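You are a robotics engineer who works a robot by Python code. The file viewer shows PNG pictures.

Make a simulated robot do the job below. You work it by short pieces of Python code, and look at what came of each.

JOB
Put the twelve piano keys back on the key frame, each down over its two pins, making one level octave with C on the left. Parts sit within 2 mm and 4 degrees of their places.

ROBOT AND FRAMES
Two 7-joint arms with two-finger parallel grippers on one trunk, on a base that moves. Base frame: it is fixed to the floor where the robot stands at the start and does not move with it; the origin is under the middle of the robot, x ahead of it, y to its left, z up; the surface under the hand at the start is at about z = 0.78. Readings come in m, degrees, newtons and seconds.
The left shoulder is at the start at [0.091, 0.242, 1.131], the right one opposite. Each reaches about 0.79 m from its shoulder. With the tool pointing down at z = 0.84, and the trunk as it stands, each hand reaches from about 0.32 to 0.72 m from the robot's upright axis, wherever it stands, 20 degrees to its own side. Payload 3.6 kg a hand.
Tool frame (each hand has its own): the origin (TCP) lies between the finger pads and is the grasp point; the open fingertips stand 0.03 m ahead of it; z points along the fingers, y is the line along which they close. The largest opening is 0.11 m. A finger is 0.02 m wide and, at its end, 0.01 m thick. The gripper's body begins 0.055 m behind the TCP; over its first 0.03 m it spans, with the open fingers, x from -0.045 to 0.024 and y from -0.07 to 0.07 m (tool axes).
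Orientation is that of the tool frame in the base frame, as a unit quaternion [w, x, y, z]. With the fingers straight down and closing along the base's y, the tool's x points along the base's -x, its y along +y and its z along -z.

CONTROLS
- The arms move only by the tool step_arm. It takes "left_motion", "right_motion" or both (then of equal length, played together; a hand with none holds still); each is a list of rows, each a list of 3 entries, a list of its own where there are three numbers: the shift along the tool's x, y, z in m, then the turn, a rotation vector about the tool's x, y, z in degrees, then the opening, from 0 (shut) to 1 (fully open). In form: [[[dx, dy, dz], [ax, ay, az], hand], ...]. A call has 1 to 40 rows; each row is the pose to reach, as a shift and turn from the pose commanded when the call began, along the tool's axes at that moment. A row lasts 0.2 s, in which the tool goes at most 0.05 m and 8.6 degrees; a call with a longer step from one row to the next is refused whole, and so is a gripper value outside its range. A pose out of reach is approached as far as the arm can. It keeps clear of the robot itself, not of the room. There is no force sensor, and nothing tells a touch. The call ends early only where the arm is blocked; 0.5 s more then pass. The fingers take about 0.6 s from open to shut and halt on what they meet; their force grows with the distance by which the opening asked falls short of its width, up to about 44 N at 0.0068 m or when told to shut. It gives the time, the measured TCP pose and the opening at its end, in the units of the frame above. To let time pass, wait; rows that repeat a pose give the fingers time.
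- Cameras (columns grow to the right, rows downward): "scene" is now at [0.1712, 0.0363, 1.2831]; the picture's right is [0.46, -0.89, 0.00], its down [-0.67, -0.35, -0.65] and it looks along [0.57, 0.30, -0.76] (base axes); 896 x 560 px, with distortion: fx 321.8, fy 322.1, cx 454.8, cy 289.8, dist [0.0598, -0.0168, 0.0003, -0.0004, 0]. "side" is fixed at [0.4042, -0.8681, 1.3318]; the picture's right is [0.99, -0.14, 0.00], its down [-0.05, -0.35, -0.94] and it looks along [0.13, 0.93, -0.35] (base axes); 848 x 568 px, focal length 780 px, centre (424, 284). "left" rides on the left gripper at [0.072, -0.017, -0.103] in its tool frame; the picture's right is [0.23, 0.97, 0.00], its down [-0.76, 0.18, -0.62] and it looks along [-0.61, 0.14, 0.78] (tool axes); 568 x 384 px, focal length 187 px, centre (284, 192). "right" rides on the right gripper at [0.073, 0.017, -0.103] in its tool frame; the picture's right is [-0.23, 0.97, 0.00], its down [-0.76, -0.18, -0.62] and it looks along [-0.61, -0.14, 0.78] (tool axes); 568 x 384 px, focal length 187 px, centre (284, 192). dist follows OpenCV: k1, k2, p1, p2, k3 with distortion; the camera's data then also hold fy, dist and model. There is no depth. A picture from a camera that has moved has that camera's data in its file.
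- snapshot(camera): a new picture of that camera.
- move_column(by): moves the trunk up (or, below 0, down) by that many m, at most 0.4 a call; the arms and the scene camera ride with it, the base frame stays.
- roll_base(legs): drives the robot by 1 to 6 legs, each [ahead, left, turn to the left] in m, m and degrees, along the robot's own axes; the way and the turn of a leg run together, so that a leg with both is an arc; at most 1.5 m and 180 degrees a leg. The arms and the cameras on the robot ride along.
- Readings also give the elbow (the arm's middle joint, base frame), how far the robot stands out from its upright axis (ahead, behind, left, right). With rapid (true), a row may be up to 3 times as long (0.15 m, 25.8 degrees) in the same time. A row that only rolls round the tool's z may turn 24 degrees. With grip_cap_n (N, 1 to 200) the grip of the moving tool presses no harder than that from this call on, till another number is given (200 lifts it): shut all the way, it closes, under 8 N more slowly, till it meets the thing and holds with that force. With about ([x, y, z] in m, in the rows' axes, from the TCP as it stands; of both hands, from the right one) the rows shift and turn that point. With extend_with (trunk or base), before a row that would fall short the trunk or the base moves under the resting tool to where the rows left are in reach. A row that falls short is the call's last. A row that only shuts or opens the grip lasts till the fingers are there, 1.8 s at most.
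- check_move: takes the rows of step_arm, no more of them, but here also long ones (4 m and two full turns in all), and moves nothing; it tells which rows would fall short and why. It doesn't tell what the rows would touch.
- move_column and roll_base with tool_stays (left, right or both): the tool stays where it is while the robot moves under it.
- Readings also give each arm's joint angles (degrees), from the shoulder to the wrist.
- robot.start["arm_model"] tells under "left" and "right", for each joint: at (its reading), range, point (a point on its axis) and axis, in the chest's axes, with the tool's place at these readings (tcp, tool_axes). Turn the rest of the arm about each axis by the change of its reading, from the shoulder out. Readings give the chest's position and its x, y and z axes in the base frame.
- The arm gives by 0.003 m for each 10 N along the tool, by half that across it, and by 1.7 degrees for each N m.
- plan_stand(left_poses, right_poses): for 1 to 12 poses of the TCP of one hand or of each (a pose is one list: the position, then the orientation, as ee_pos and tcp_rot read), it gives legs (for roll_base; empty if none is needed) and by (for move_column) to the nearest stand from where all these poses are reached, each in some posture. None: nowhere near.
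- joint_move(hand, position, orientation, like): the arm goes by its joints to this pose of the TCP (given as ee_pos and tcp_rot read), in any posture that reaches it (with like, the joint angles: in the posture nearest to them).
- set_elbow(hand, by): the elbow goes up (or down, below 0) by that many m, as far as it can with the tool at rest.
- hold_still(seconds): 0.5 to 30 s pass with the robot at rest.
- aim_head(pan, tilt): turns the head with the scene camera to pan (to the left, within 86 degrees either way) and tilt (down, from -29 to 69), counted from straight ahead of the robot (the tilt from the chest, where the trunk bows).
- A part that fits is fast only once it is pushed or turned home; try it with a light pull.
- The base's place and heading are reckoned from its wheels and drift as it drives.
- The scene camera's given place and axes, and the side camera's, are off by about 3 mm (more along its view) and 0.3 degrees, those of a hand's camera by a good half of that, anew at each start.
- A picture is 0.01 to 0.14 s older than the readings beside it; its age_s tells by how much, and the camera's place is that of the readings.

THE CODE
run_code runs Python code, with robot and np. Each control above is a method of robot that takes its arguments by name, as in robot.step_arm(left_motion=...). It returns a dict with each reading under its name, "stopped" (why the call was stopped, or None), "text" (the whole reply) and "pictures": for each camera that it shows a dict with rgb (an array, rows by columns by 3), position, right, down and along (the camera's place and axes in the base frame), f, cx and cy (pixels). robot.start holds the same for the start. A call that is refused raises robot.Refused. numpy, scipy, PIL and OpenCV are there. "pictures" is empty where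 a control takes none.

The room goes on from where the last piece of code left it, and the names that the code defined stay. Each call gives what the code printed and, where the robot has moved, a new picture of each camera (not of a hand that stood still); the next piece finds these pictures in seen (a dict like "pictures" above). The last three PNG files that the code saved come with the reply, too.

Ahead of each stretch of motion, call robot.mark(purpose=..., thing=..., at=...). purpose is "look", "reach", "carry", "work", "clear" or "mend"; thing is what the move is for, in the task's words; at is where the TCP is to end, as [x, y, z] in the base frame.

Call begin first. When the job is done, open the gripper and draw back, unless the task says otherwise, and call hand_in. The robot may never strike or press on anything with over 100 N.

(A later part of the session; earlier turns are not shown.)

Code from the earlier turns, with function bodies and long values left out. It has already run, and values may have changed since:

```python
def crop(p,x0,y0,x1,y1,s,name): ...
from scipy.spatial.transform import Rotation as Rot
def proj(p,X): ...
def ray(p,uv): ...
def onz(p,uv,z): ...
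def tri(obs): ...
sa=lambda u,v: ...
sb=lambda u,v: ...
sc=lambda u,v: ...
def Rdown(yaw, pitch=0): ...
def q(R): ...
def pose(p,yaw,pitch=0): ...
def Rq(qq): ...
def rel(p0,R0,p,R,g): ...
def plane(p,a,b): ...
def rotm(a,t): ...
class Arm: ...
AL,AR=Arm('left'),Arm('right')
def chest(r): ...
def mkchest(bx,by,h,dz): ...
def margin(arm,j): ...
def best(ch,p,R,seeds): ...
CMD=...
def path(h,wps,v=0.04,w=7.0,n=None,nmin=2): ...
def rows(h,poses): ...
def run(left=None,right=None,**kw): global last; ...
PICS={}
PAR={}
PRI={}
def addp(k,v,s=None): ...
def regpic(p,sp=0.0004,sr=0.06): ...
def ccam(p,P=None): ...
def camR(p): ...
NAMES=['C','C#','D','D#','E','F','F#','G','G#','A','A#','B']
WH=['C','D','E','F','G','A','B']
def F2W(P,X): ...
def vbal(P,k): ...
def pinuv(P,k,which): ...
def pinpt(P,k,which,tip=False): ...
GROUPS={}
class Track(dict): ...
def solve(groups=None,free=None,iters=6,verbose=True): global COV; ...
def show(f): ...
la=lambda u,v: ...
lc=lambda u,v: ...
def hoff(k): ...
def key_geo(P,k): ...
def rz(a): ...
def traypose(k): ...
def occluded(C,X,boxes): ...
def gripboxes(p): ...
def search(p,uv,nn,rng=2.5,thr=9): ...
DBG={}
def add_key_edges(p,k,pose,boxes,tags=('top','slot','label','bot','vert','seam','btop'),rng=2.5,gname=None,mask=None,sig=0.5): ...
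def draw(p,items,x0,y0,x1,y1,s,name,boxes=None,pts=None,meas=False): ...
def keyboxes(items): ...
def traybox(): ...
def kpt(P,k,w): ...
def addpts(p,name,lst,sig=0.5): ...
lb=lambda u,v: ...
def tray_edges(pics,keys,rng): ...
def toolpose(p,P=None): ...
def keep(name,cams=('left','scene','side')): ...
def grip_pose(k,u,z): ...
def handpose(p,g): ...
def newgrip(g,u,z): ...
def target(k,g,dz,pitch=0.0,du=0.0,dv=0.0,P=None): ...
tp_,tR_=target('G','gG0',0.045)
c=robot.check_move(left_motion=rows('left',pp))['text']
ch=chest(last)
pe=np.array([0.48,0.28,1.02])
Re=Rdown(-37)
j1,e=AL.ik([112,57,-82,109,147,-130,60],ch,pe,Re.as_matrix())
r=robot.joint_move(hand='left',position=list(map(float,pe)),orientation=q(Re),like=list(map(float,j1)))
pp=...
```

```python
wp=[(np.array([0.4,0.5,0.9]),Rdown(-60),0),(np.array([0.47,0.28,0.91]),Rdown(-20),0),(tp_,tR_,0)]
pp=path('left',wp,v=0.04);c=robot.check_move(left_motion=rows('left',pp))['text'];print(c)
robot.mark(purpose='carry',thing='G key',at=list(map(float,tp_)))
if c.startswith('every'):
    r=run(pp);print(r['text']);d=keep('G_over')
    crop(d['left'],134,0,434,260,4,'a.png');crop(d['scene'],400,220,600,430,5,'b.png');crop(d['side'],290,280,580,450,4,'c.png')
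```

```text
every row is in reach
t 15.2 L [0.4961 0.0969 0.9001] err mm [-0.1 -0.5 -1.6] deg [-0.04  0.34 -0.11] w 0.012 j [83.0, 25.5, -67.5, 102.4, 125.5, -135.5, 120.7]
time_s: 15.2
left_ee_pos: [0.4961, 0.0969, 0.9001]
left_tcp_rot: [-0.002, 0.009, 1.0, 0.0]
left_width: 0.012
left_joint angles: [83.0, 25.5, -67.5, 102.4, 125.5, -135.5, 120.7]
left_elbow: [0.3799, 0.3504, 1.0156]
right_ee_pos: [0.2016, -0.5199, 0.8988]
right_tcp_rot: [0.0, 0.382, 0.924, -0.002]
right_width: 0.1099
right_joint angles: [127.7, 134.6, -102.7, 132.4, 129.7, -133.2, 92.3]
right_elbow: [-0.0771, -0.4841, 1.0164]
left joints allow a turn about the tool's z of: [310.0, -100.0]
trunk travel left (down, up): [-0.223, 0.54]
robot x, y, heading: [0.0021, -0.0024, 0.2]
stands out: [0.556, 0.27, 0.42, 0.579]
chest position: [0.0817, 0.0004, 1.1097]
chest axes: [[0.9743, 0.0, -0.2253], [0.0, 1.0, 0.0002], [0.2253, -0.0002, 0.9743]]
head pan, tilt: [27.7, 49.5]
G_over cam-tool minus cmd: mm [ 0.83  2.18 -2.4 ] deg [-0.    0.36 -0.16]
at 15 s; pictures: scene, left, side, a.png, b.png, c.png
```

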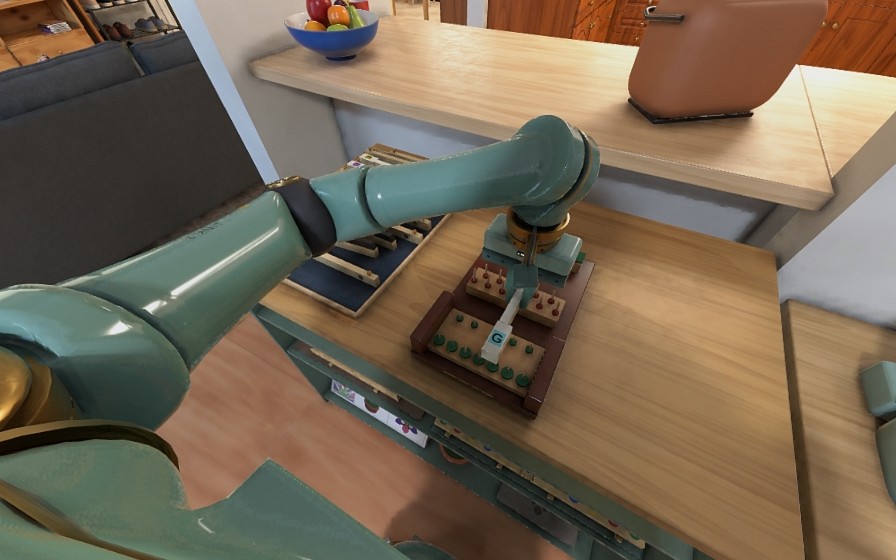

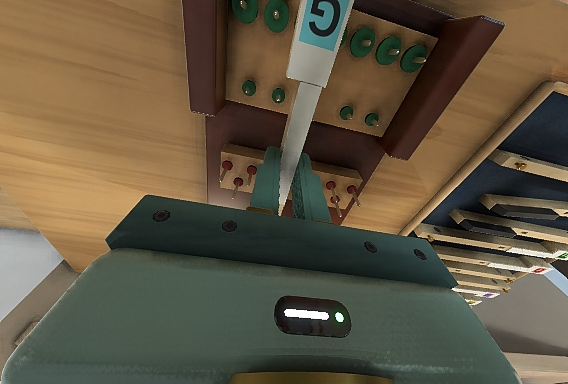

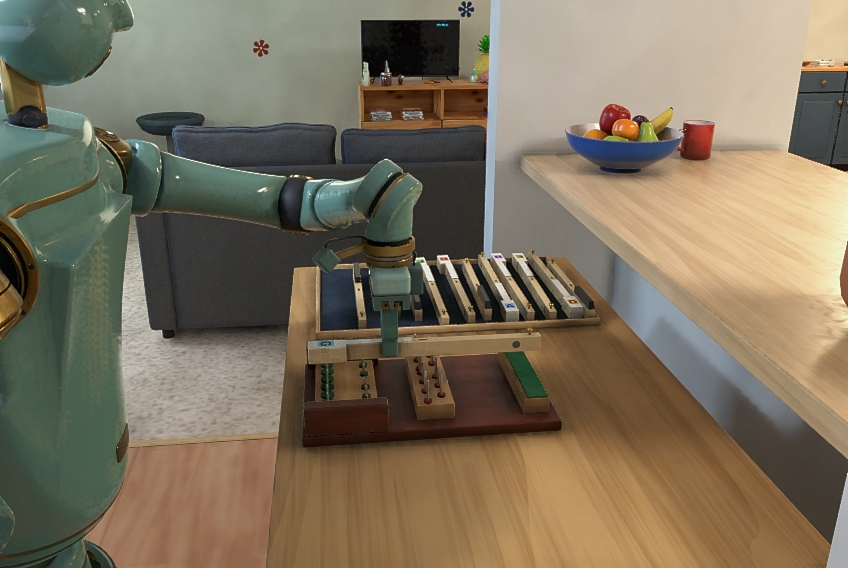

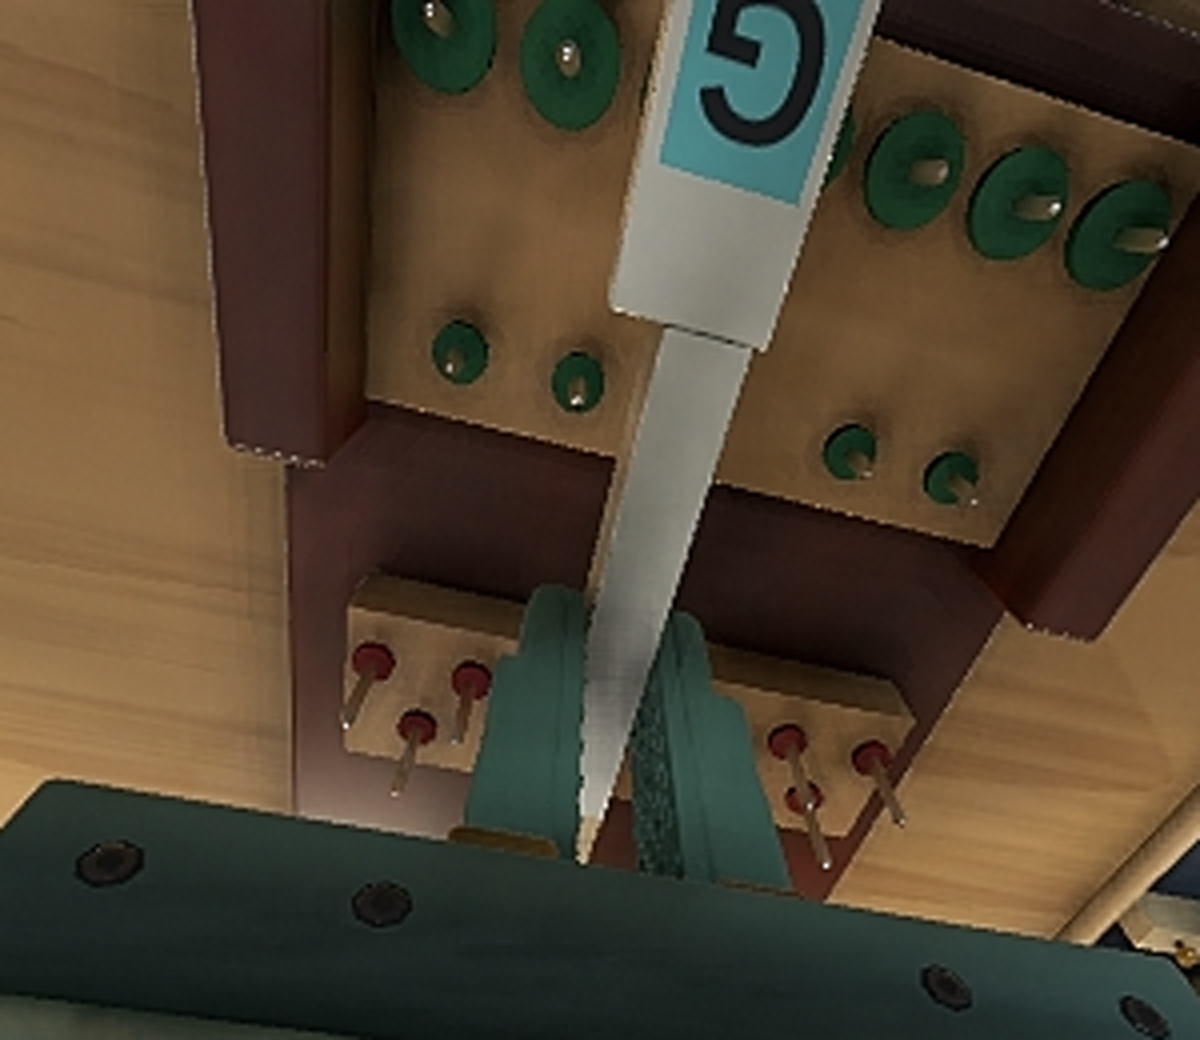

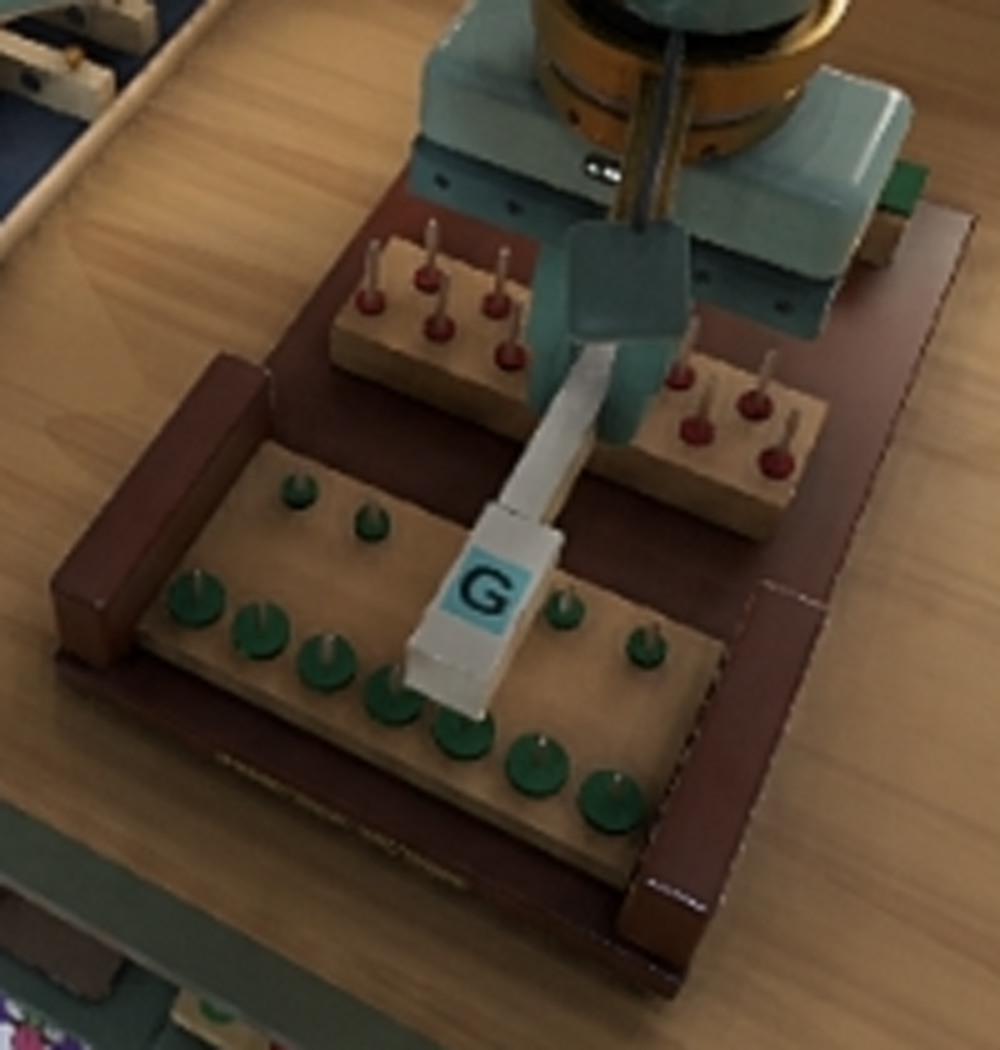

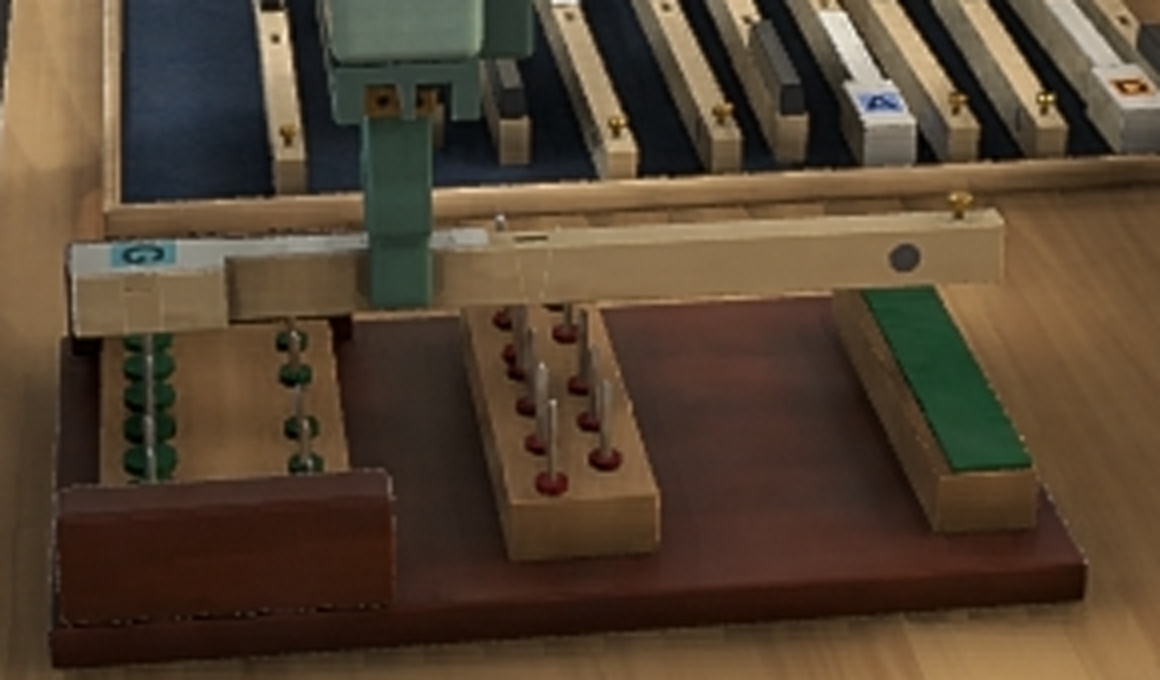

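```python
for k,(v,s) in dict(rFW=(0.01,0.002),rFB=(0.0055,0.002),rB=(0.005,0.002),tF=(0.004,0.002),tB=(0.0015,0.001),fr0=(-0.146,0.005),fr1=(-0.065,0.005),br0=(-0.014,0.005),br1=(0.034,0.005),vR=(0.0845,0.004),vR2=(0.0845,0.004),
    kr0=(0.136,0.006),kr1=(0.16,0.006),zK=(0.8225,0.004),vK=(0.0835,0.004),ck0=(-0.158,0.005),ck1=(-0.06,0.005),cv0=(0.0845,0.004),cv1=(0.104,0.004),zC=(0.836,0.004)).items(): addp(k,v,s)
PAR['zF']+=0.0015;PAR['zB']+=0.0006
def fpose(P): return np.array([P['fx'],P['fy'],0]),rz(P['fyaw'])
def frame_geo(P):
    E=[];zf=P['zF']-P['tF'];zb=P['zB']-P['tB']
    def rect(u0,u1,v0,v1,z,which='lrfb'):
        if 'l' in which:E.append(((u0,v1,z),(u1,v1,z)))
        if 'r' in which:E.append(((u0,v0,z),(u1,v0,z)))
        if 'f' in which:E.append(((u0,v0,z),(u0,v1,z)))
        if 'b' in which:E.append(((u1,v0,z),(u1,v1,z)))
    rect(P['fr0'],P['fr1'],-P['vR'],P['vR'],zf,'fb');rect(P['br0'],P['br1'],-P['vR2'],P['vR2'],zb);rect(P['kr0'],P['kr1'],-P['vK'],P['vK'],P['zK'])
    B=[((P['ck0'],P['cv0'],0.79),(P['ck1'],P['cv1'],P['zC'])),((P['ck0'],-P['cv1'],0.79),(P['ck1'],-P['cv0'],P['zC'])),((P['br0'],-P['vR2'],0.79),(P['br1'],P['vR2'],zb)),((P['fr0'],-P['vR'],0.79),(P['fr1'],P['vR'],zf))]
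    return np.array([e[0] for e in E],float),np.array([e[1] for e in E],float),B
WS=[(k,w) for k in NAMES for w in 'fb']
def washers(P):
    return np.array([[*pinuv(P,k,w),P['zB' if w=='b' else 'zF'],P['rB'] if w=='b' else P['rFW'] if k in WH else P['rFB'],P['tB' if w=='b' else 'tF']] for k,w in WS])
def frameboxes(fp=None):
    fp=fp or fpose
    T=fp(PAR);B=[(T,b) for b in frame_geo(PAR)[2]]
    return B
def pinboxes(fp=None):
    T=(fp or fpose)(PAR);return [(T,((u-0.003,v-0.003,z),(u+0.003,v+0.003,PAR['zBT' if w=='b' else 'zFT']+0.001))) for (k,w),(u,v,z,_,_) in zip(WS,washers(PAR))]
def add_frame_edges(p,boxes=[],rng=2.0,mask=None,fp=None,sig=0.5):
    fp=fp or fpose
    c=ccam(p);t,R=fp(PAR);W=washers(PAR);bx=boxes+frameboxes(fp)+pinboxes(fp)+gripboxes(p);Hh,Ww=p['rgb'].shape[:2]
    def vis(X,uv):
        ok=((X-c['position'])@c['along']>0.03)&(uv[:,0]>3)&(uv[:,1]>3)&(uv[:,0]<Ww-3)&(uv[:,1]<Hh-3)
        for dx in((0,0,0),(0.0012,0,0),(-0.0012,0,0),(0,0.0012,0),(0,-0.0012,0)): ok&=~occluded(c['position'],X+dx+[0,0,0.0004],bx)
        return ok&mask(uv) if mask else ok
    wi=[];th=[]
    for i,w in enumerate(W):
        X=R@w[:3]+t;rp=w[3]*c['f']/np.linalg.norm(X-c['position']);n=int(np.clip(rp*2.5,8,28));wi+=[i]*n;th+=list(np.arange(n)*2*np.pi/n)
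    wi=np.array(wi);th=np.array(th)
    def pts(P,wi,th,bot):
        W=washers(P)[wi];t,R=fp(P);return np.c_[W[:,0]+W[:,3]*np.cos(th),W[:,1]+W[:,3]*np.sin(th),W[:,2]-bot*W[:,4]]@R.T+t
    Xt=pts(PAR,wi,th,0);ut=proj(c,Xt);tt=proj(c,pts(PAR,wi,th+0.01,0))-ut;tt/=np.linalg.norm(tt,axis=1)[:,None];nn=np.c_[tt[:,1],-tt[:,0]]
    nn*=np.sign(((ut-proj(c,W[wi,:3]@R.T+t))*nn).sum(1))[:,None]
    bot=(((proj(c,pts(PAR,wi,th,1))-ut)*nn).sum(1)>0)*1.0
    X=pts(PAR,wi,th,bot);uv=proj(c,X);ok=vis(X,uv)
    # not against another washer
    out=np.array([onz(c,a,PAR['zF']) for a in uv+2*nn]);out=(out-t)@R
    for j,w in enumerate(W):
        if WS[j][1]=='f': ok&=~((np.hypot(out[:,0]-w[0],out[:,1]-w[1])<w[3]+0.0005)&(wi!=j))
    off,good,sg,_=search(p,uv,nn,rng);ok&=good&(sg>0)
    a=(wi[ok],th[ok],bot[ok]);n1=nn[ok];m1=uv[ok]+off[ok,None]*n1
    A,B,_=frame_geo(PAR);ei=[];fr=[]
    for i in range(len(A)):
        ln=min(400,np.linalg.norm(np.diff(proj(c,np.array([A[i],B[i]])@R.T+t),axis=0)));n=max(1,int(ln/5));ei+=[i]*n;fr+=list(0.04+0.92*(np.arange(n)+0.5)/n)
    ei=np.array(ei);fr=np.array(fr)[:,None];X=(A[ei]*(1-fr)+B[ei]*fr)@R.T+t;uv=proj(c,X);tt=proj(c,X+1e-3*(B-A)[ei]@R.T)-uv;tt/=np.linalg.norm(tt,axis=1)[:,None];nn=np.c_[tt[:,1],-tt[:,0]]
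    ok=vis(X,uv);off,good,sg,_=search(p,uv,nn,rng);ok&=good;ei,fr,n2,s2=ei[ok],fr[ok],nn[ok],sg[ok];m2=uv[ok]+off[ok,None]*n2
    def g(P):
        c=ccam(p,P);A,B,_=frame_geo(P);t,R=fp(P);b=P[p['cam']+'.bloom'];o=[]
        if len(m1): o.append((((proj(c,pts(P,*a))-m1)*n1).sum(1)-b)/sig)
        if len(m2): o.append((((proj(c,(A[ei]*(1-fr)+B[ei]*fr)@R.T+t)-m2)*n2).sum(1)-b*s2)/(1.5*sig))
        return np.concatenate(o) if o else np.zeros(0)
    GROUPS[p['name']+':frame']=g;DBG[p['name']+':frame']=(p['name'],np.vstack([m1,m2]))
for k in list(PRI):
    if '_' in k.split('.')[0] and '.t' in k: PRI[k]=(0,0.001)
_regpic=regpic
def regpic(p): _regpic(p,0.001,0.06)
d=PICS['G_over'];po=d['left']
for c in('left','scene'):
    for i in range(3): PRI[f'G_over_{c}.t{i}']=(0,0.001)
newgrip('gG',-0.0454,0.0352);hp=handpose(po,'gG')
items=[(k,'f',0) for k in('A','E','D','C','A#','G#','D#','C#')]+[(k,'b',0) for k in('B','A','A#','D','C#','C')]+[(k,'b',1) for k in('B','A','A#','C#','C')]+[(k,'f',1) for k in('A','D','C','G#')]
uv=np.array([la(*a) for a in[(570,60),(916,169),(1021,202),(1121,234),(460,352),(578,381),(850,452),(951,477),(373,661),(471,680),(417,727),(787,742),(804,797),(872,758),(345,728),(457,743),(394,796),(828,867),(903,826),(568,52),(1060,208),(1168,239),(577,404)]])
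GROUPS['man_G_over']=lambda P,items=items,uv=uv:(proj(ccam(po,P),[pinpt(P,*i) for i in items])-uv).ravel()/0.7
solve(iters=3,verbose=False)
for rg in(3,2,1.5):
    kb=keyboxes([('G',hp)])
    for p in(PICS['start']['left'],PICS['G_hover']['scene'],PICS['start']['side'],PICS['start']['right']):
        if p['cam']=='right' : add_frame_edges(p,[],rg,mask=lambda uv:(uv[:,0]<352)&(uv[:,1]<208)|(uv[:,1]<131))
        else: add_frame_edges(p,[],rg)
    for c in('left','scene','side'):
        add_frame_edges(d[c],kb,rg);add_key_edges(d[c],'G',hp,kb,rng=rg,tags=('top','label','bot','vert','slot') if c!='left' else('top','label'))
    if rg==3:
        for k in list(GROUPS):
            if k.startswith('man_'): GROUPS[k]=(lambda P,g=GROUPS[k]:g(P)*0.3)
    solve(iters=2,verbose=False)
show(lambda n:'.' not in n and(':' not in n or n[0]=='g'));show(lambda n:n.split('.')[0] in('scene','side','left','start_left','G_hover_left','G_down_left','G_grip_left','G_over_left','G_over_scene'))
def pinerr(k,pose,fp=None):
    """key's holes minus pins, in frame axes (mm)"""
    t,R=pose(PAR);tf,Rf=(fp or fpose)(PAR);ub,vb=pinuv(PAR,k,'b');uf,vf=pinuv(PAR,k,'f')
    b=(t-tf)@Rf-[ub,vb,PAR['zB']];f=(t+R@[uf-ub,vf-vb,0]-tf)@Rf-[uf,vf,PAR['zB']];T=(t+R@[0.165-ub,0,0]-tf)@Rf-[0.165,vb,PAR['zB']]
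    print(k,'balance',np.round(b*1e3,2),'front',np.round(f*1e3,2),'tail',np.round(T*1e3,2),'rot',np.round(Rot.from_matrix(Rf.T@R).as_rotvec(degrees=True),2));return b,f
pinerr('G',hp)
draw(po,[('G',hp)],134,0,434,260,4,'a.png',kb,meas=True);draw(d['scene'],[('G',hp)],400,220,600,430,5,'b.png',kb,meas=True);crop(d['side'],300,325,450,375,9,'c.png')
```

```text
fx=542.67(0.64)  fy=117.72(0.70)  fyaw=-17.76(1.24)  P=23.49(0.05)  Q=13.69(0.03)  uFW=-132.88(0.28)  uFB=-79.90(0.20)  uBB=20.01(0.17)  zF=812.31(1.15)  zB=822.27(1.16)  zFT=828.45(1.34)  zBT=852.31(1.25)  H=21.53(0.08)  tw=1.89(0.04)  wT=12.42(0.06)  wH=22.17(0.07)  uF=-155.74(0.36)  uN=-104.92(0.28)  uW=-15.08(0.22)  uT=165.25(0.47)  sl=12.82(0.32)  sw=4.86(0.19)  bF=-122.75(0.45)  bW=-29.57(0.73)  bT=144.85(0.36)  bH=12.92(0.11)  bw=9.06(0.11)  bS=5.76(0.17)  wB=12.48(0.05)  zT=784.54(1.17)  uL=-131.74(0.32)  lL=22.01(0.17)  wL=18.07(0.07)  uC=149.97(0.55)  bC=130.12(0.42)  cH=6.50(0.27)  gG0:u=-45.30(0.65)  gG0:z=34.72(1.25)  gG0:v=-0.10(0.27)  gG0:rx=-0.61(4.96)  gG0:ry=1.13(7.87)  gG0:rz=-0.75(1.81)  rFW=9.55(0.05)  rFB=6.21(0.06)  rB=5.62(0.10)  tF=3.49(0.21)  tB=2.67(0.30)  fr0=-149.71(0.31)  fr1=-65.18(0.21)  br0=-14.55(0.20)  br1=34.62(0.26)  vR=84.50(4.00)  vR2=83.32(0.28)  kr0=133.73(0.43)  kr1=163.77(0.49)  zK=821.27(1.18)  vK=85.19(0.64)  ck0=-158.00(5.00)  ck1=-60.00(5.00)  cv0=84.50(4.00)  cv1=104.00(4.00)  zC=836.00(4.00)  gG:u=-45.43(0.64)  gG:z=35.76(1.13)  gG:v=0.03(0.27)  gG:rx=-0.86(4.37)  gG:ry=3.00(1.48)  gG:rz=-0.54(1.54)
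scene.t0=-2.53(1.11)  scene.r0=6.60(1.16)  scene.t1=-2.11(1.14)  scene.r1=6.89(1.34)  scene.t2=0.81(1.50)  scene.r2=-0.36(1.27)  side.t0=1.97(1.63)  side.r0=0.77(0.63)  side.t1=-1.32(1.28)  side.r1=-1.40(1.12)  side.t2=0.88(2.45)  side.r2=0.23(0.73)  left.t0=-1.29(0.32)  left.r0=1.14(0.73)  left.t1=-0.46(0.84)  left.r1=-1.06(0.94)  left.t2=-1.22(1.02)  left.r2=-0.20(0.98)  start_left.t0=-0.06(0.65)  start_left.r0=-0.11(0.92)  start_left.t1=0.07(0.67)  start_left.r1=0.14(0.86)  start_left.t2=0.56(0.62)  start_left.r2=-0.70(0.65)  G_hover_left.t0=-0.29(0.53)  G_hover_left.r0=-0.34(0.70)  G_hover_left.t1=0.09(0.51)  G_hover_left.r1=-0.35(0.68)  G_hover_left.t2=0.19(0.50)  G_hover_left.r2=-0.69(0.60)  scene.bloom=125.81(17.71)  side.bloom=241.67(20.98)  left.bloom=129.84(17.88)  G_down_left.t0=0.16(0.53)  G_down_left.r0=-0.08(0.68)  G_down_left.t1=-0.21(0.53)  G_down_left.r1=0.05(0.69)  G_down_left.t2=-0.22(0.48)  G_down_left.r2=0.48(0.60)  G_grip_left.t0=0.10(0.53)  G_grip_left.r0=0.32(0.69)  G_grip_left.t1=-0.19(0.53)  G_grip_left.r1=-0.07(0.74)  G_grip_left.t2=-0.25(0.49)  G_grip_left.r2=0.20(0.66)  G_over_left.t0=-0.78(0.71)  G_over_left.r0=0.29(0.94)  G_over_left.t1=0.08(0.63)  G_over_left.r1=0.30(0.87)  G_over_left.t2=-0.57(0.59)  G_over_left.r2=0.60(0.82)  G_over_scene.t0=-0.06(0.76)  G_over_scene.r0=0.04(0.94)  G_over_scene.t1=-0.18(0.76)  G_over_scene.r1=0.16(0.93)  G_over_scene.t2=0.09(0.79)  G_over_scene.r2=-0.20(0.91)
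G balance [-0.18  0.68 41.45] front [-0.18  0.87 42.39] tail [-0.19  0.44 40.29] rot [-0.05  0.4  -0.08]
at 15 s; pictures: a.png, b.png, c.png
```

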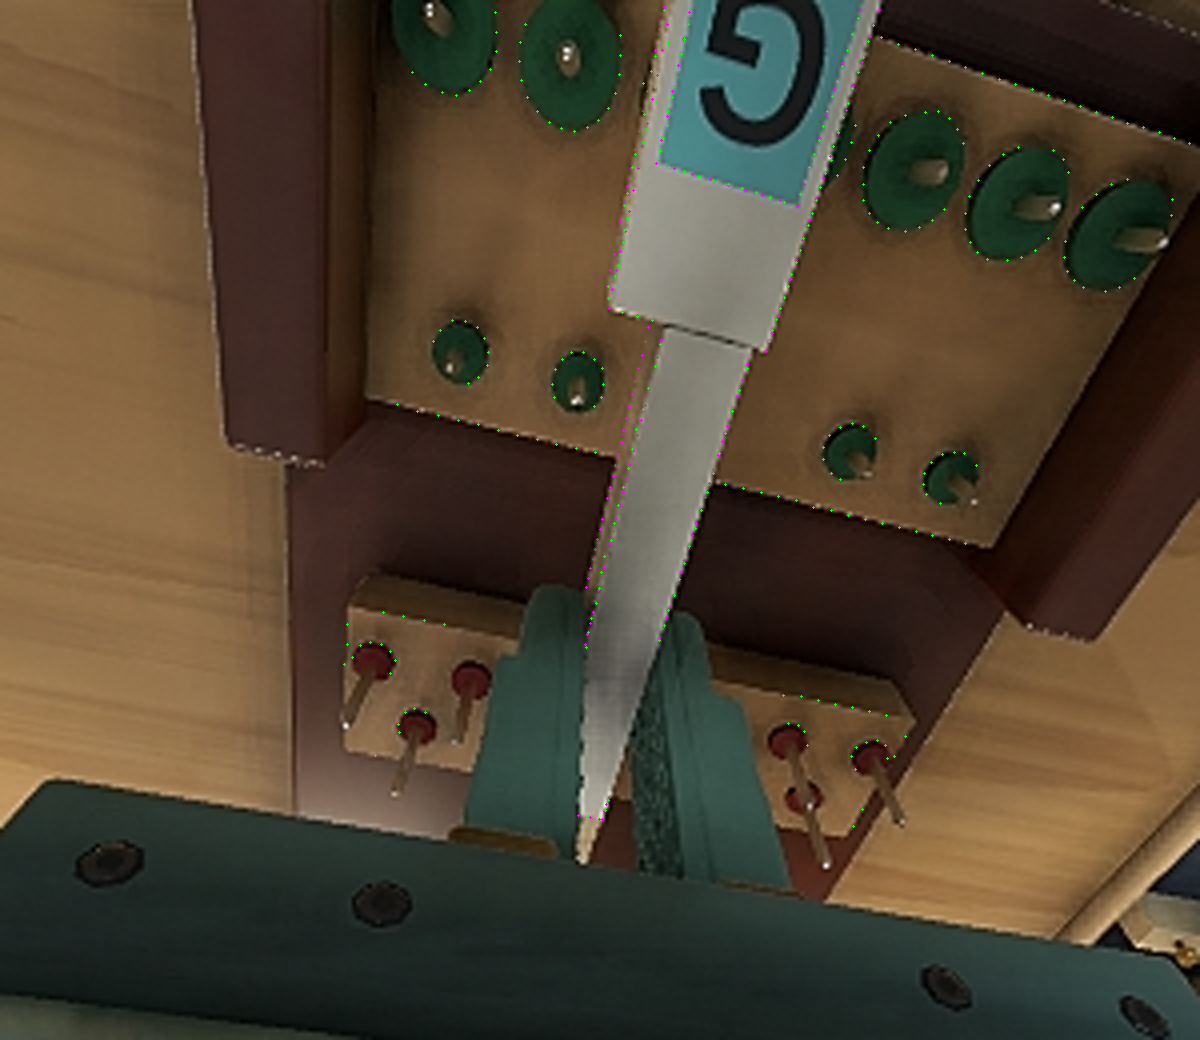

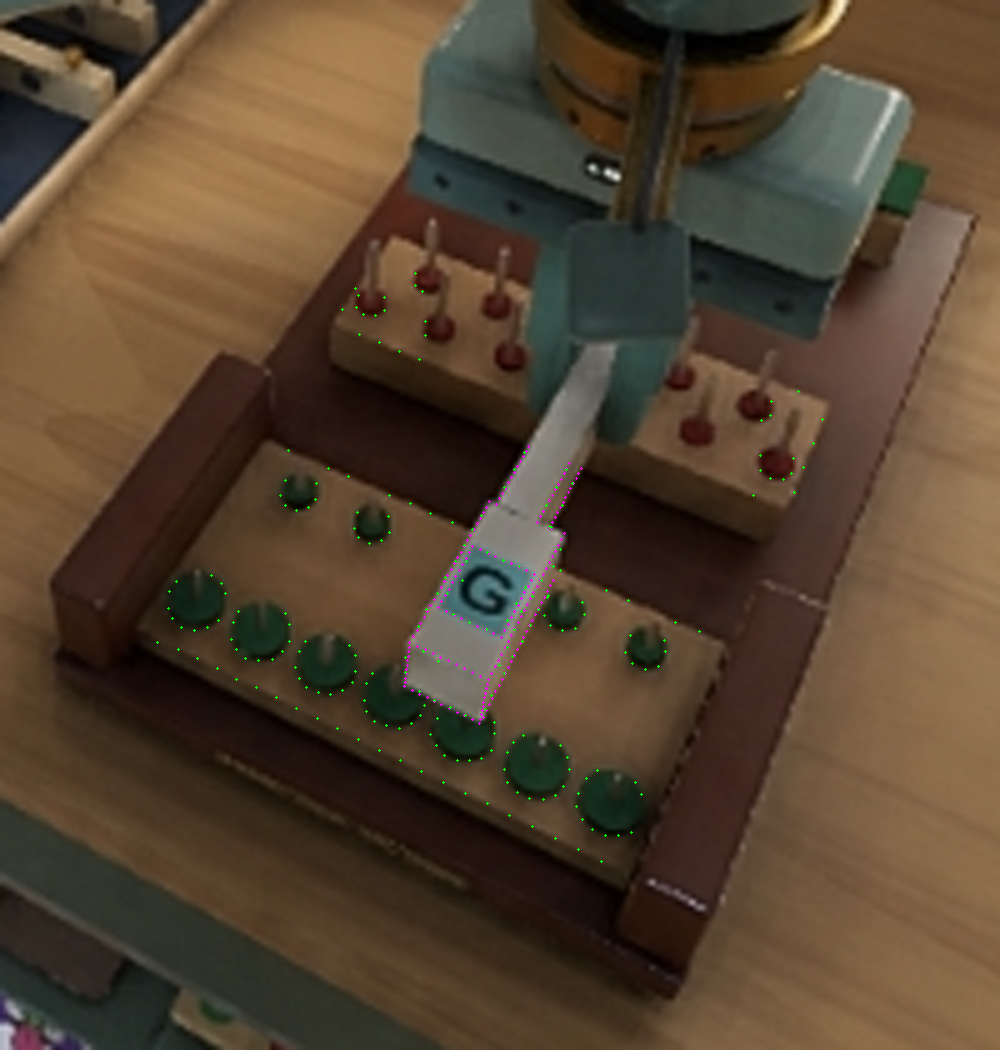

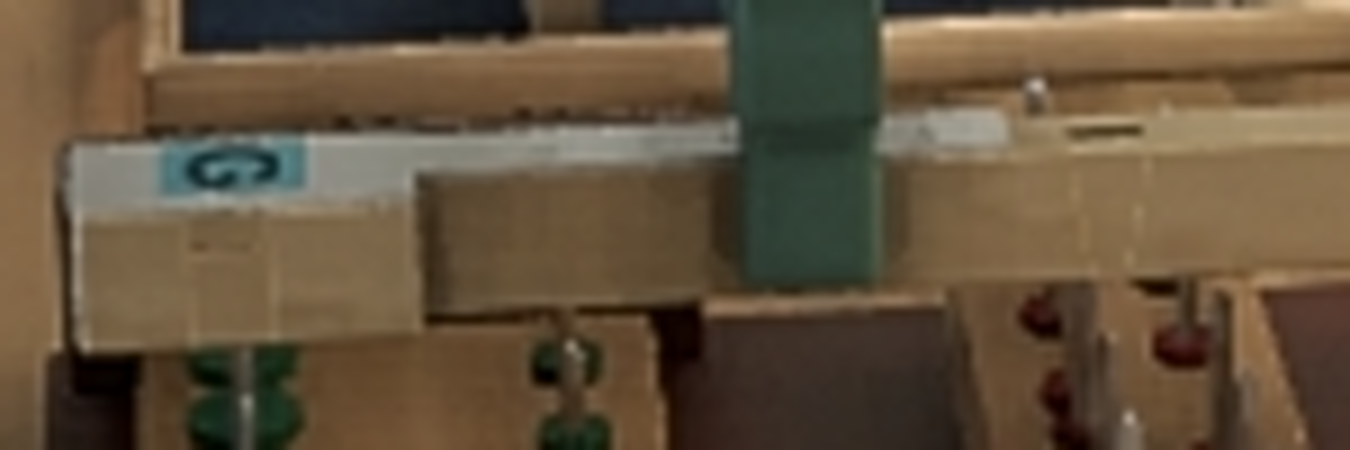

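```python
def to_cmd(p,tgt,g=0.0):
    """command that brings the tool from its pose in picture p to the true pose tgt"""
    t,R=toolpose(p);cp,cR,_=p['cmd']
    return (cp+tgt[0]-t,tgt[1]*Rot.from_matrix(R).inv()*cR,g)
PLACED={}
def look(name,k,g,cams=('left','scene','side'),full=False):
    d=keep(name,cams);hp=handpose(d['left'],g)
    for rg in(3,2,1.5):
        kb=keyboxes([(k,hp)])
        for c in cams:
            add_frame_edges(d[c],kb,rg);add_key_edges(d[c],k,hp,kb,rng=rg,tags=('top','label','bot','vert','slot') if c!='left' else('top','label'))
        gs=[n for n in GROUPS if n.startswith(name+'_')]
        solve(gs,free=lambda n:n.startswith(name+'_') or n.startswith(g+':'),iters=2,verbose=False)
    if full: solve(iters=2,verbose=False)
    show(lambda n:n.startswith(g+':') or n.startswith(name+'_left'))
    pinerr(k,hp);return d
robot.mark(purpose='carry',thing='G key',at=list(map(float,target('G','gG',0.0)[0])))
c1=to_cmd(po,target('G','gG',0.032))
run(path('left',[c1],v=0.01));d=look('G_tip','G','gG',full=True)
crop(d['side'],300,325,560,425,5,'c.png')
```

```text
t 16.0 L [0.4964 0.0969 0.8921] err mm [0.3 0.3 0.2] deg [ 0.27  0.4  -0.3 ] w 0.012 j [81.6, 25.3, -67.5, 102.4, 123.4, -135.0, 120.1]
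G_tip cam-tool minus cmd: mm [-0.28 -0.23 -0.87] deg [ 0.21  0.31 -0.19]
gG:u=-45.75(0.61)  gG:z=35.84(1.12)  gG:v=0.05(0.27)  gG:rx=-0.84(3.99)  gG:ry=3.38(1.16)  gG:rz=-0.97(1.35)  G_tip_left.t0=0.98(0.59)  G_tip_left.r0=-0.22(0.80)  G_tip_left.t1=0.73(0.53)  G_tip_left.r1=0.47(0.82)  G_tip_left.t2=0.81(0.51)  G_tip_left.r2=-0.52(0.75)
G balance [ 0.15  0.23 32.68] front [ 0.15  0.47 32.69] tail [ 0.15 -0.07 32.65] rot [ 0.24  0.01 -0.1 ]
at 16 s; pictures: scene, left, side, c.png
```

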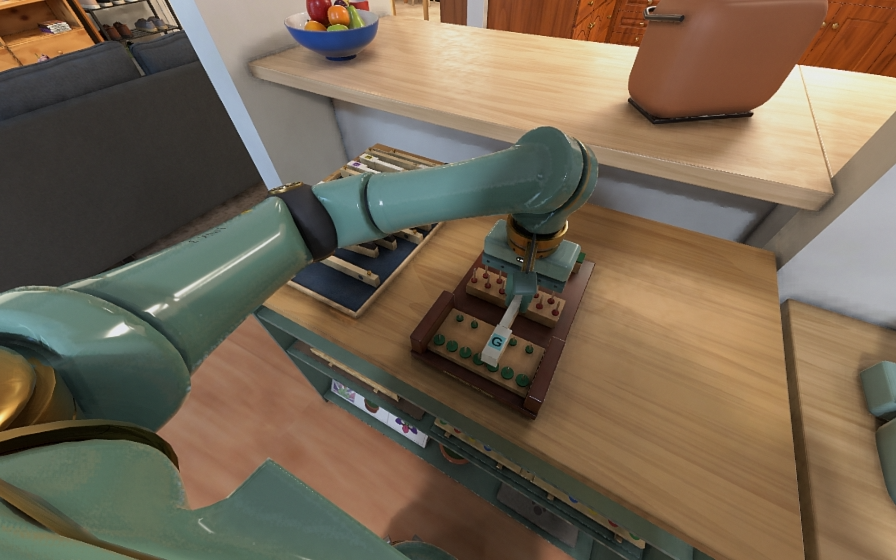

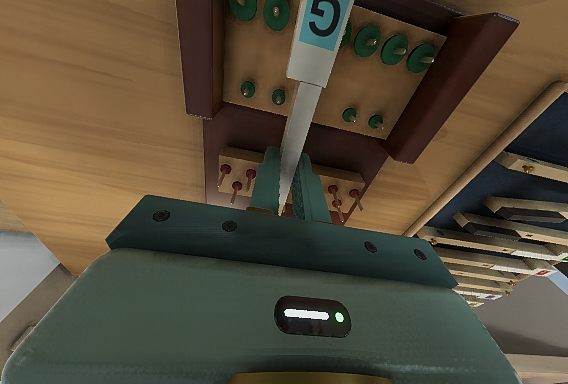

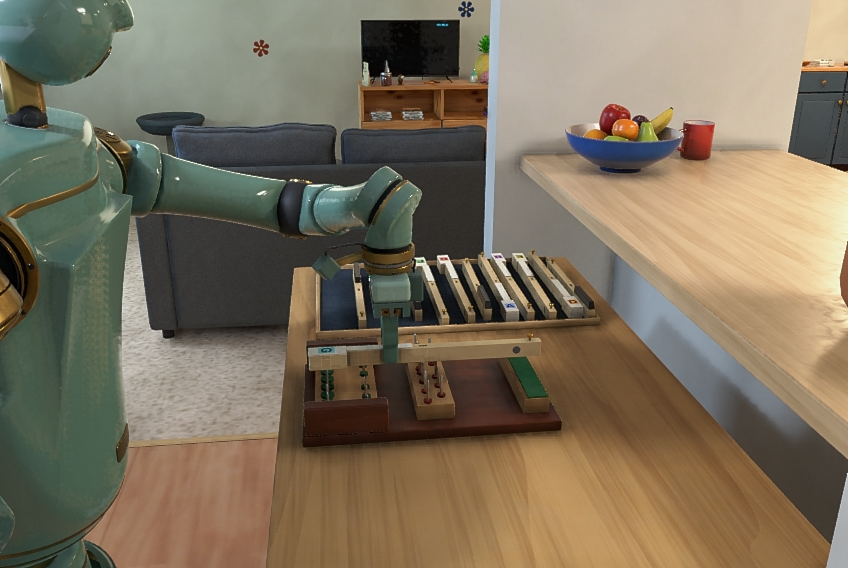

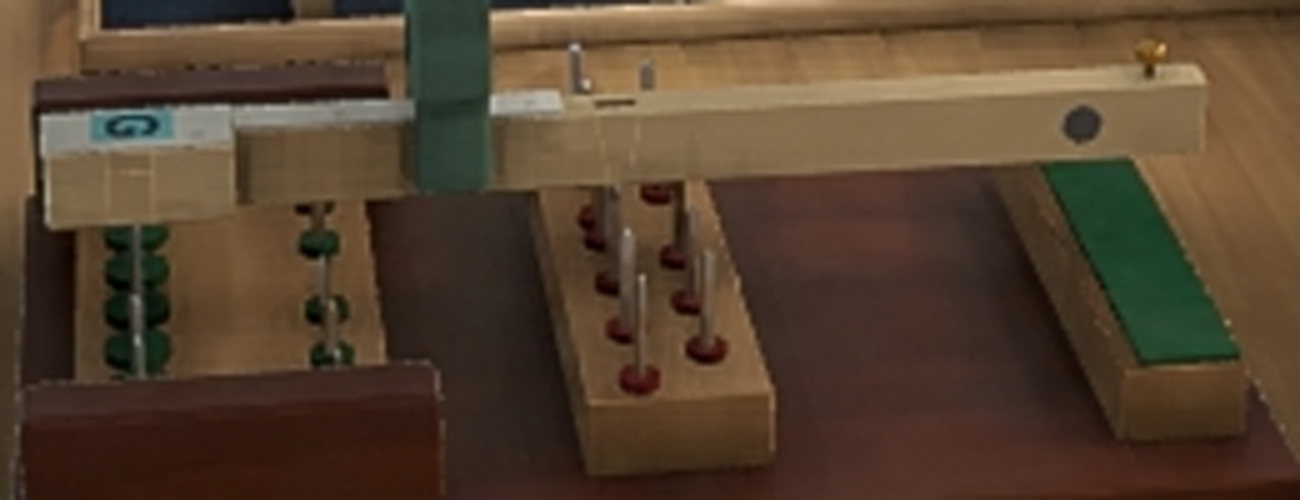

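```python
c1=to_cmd(d['left'],target('G','gG',0.010))
run(path('left',[c1],v=0.007))
addg=lambda new,old:[addp(new+':'+s,PAR[old+':'+s],PRI[old+':'+s][1]) for s in('u','z','v','rx','ry','rz')]
addg('gG2','gG')
d=look('G_mid','G','gG2')
crop(d['side'],300,325,560,425,5,'c.png')
```

```text
t 17.3 L [0.4962 0.0978 0.8688] err mm [ 0.2  1.3 -0.4] deg [0.04 0.06 0.05] w 0.012 j [77.9, 25.3, -66.8, 102.2, 118.5, -133.1, 117.9]
G_mid cam-tool minus cmd: mm [1.08 0.44 0.72] deg [0.03 0.15 0.07]
gG2:u=-45.73(0.06)  gG2:z=35.75(0.14)  gG2:v=0.06(0.10)  gG2:rx=-1.26(4.34)  gG2:ry=2.18(1.30)  gG2:rz=-0.87(1.09)  G_mid_left.t0=0.70(0.15)  G_mid_left.r0=-0.09(0.89)  G_mid_left.t1=-0.95(0.15)  G_mid_left.r1=0.31(0.75)  G_mid_left.t2=0.17(0.11)  G_mid_left.r2=0.66(0.63)
G balance [-0.1   0.16 11.34] front [-0.08 -0.58 10.77] tail [-0.1   1.09 12.06] rot [-0.24 -0.25  0.32]
at 17 s; pictures: scene, left, side, c.png
```

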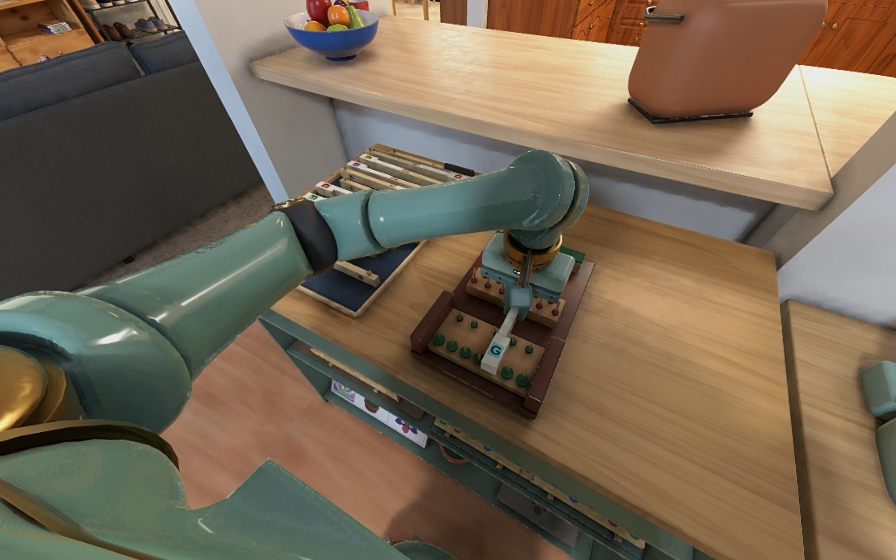

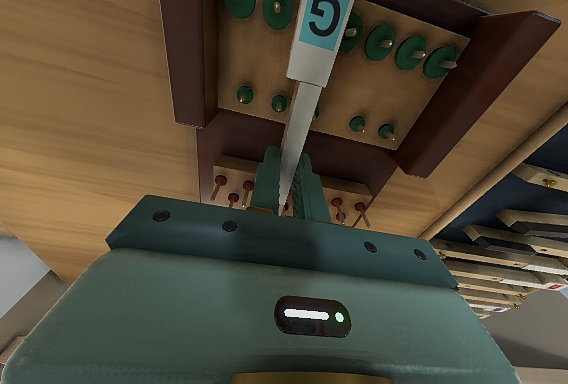

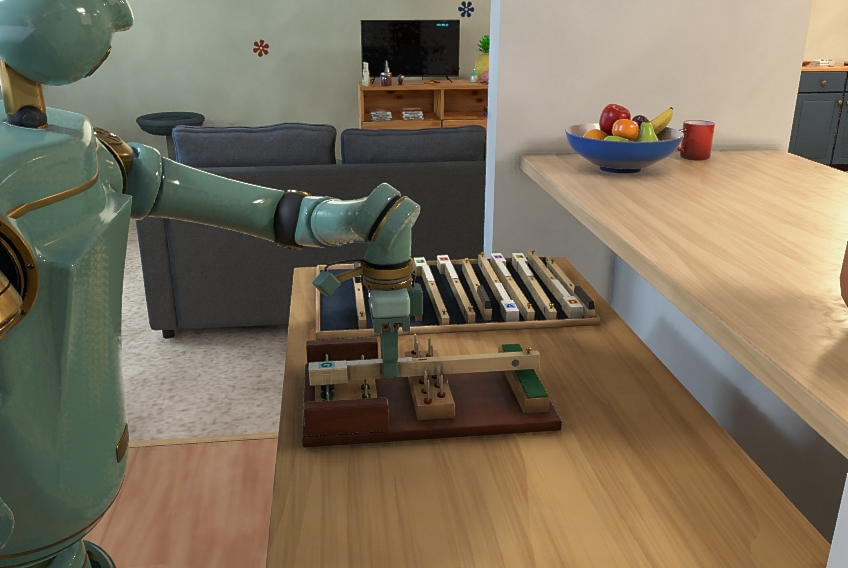

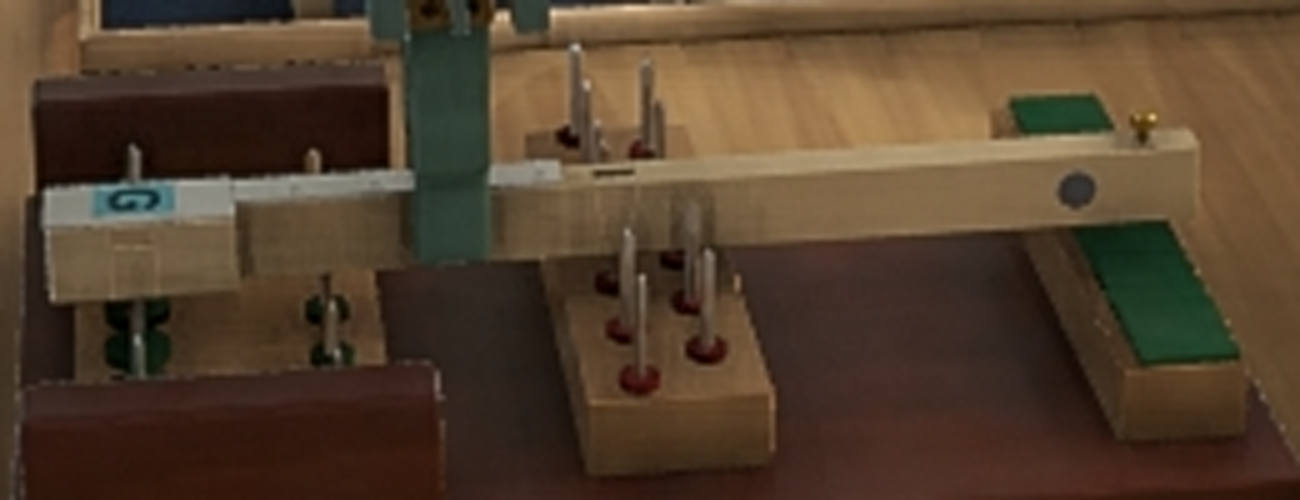

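```python
def blend(a,b,f): return (a[0]*(1-f)+b[0]*f,a[1]*Rot.from_rotvec(f*(a[1].inv()*b[1]).as_rotvec()),a[2])
tg=target('G','gG',0.0008)
c1=blend(to_cmd(PICS['G_tip']['left'],tg),to_cmd(d['left'],tg),0.6)
run(path('left',[c1],v=0.006))
addg('gG3','gG')
d=look('G_seat','G','gG3')
crop(d['side'],300,325,560,425,5,'c.png')
```

```text
t 18.2 L [0.4955 0.0977 0.8591] err mm [-0.6  1.2 -0.3] deg [-0.08  0.07  0.12] w 0.012 j [76.5, 25.1, -66.7, 102.0, 116.5, -132.4, 116.8]
G_seat cam-tool minus cmd: mm [-0.29  1.75 -0.07] deg [-0.04  0.06  0.25]
gG3:u=-45.75(0.06)  gG3:z=35.88(0.14)  gG3:v=0.12(0.10)  gG3:rx=-2.20(4.34)  gG3:ry=3.67(1.31)  gG3:rz=-0.48(1.09)  G_seat_left.t0=-0.80(0.14)  G_seat_left.r0=-0.13(0.89)  G_seat_left.t1=-0.37(0.15)  G_seat_left.r1=-0.14(0.74)  G_seat_left.t2=0.13(0.10)  G_seat_left.r2=0.55(0.62)
G balance [-0.65  0.23  0.9 ] front [-0.63 -0.57  0.59] tail [-0.66  1.22  1.3 ] rot [-0.21 -0.14  0.34]
at 18 s; pictures: scene, left, side, c.png
```

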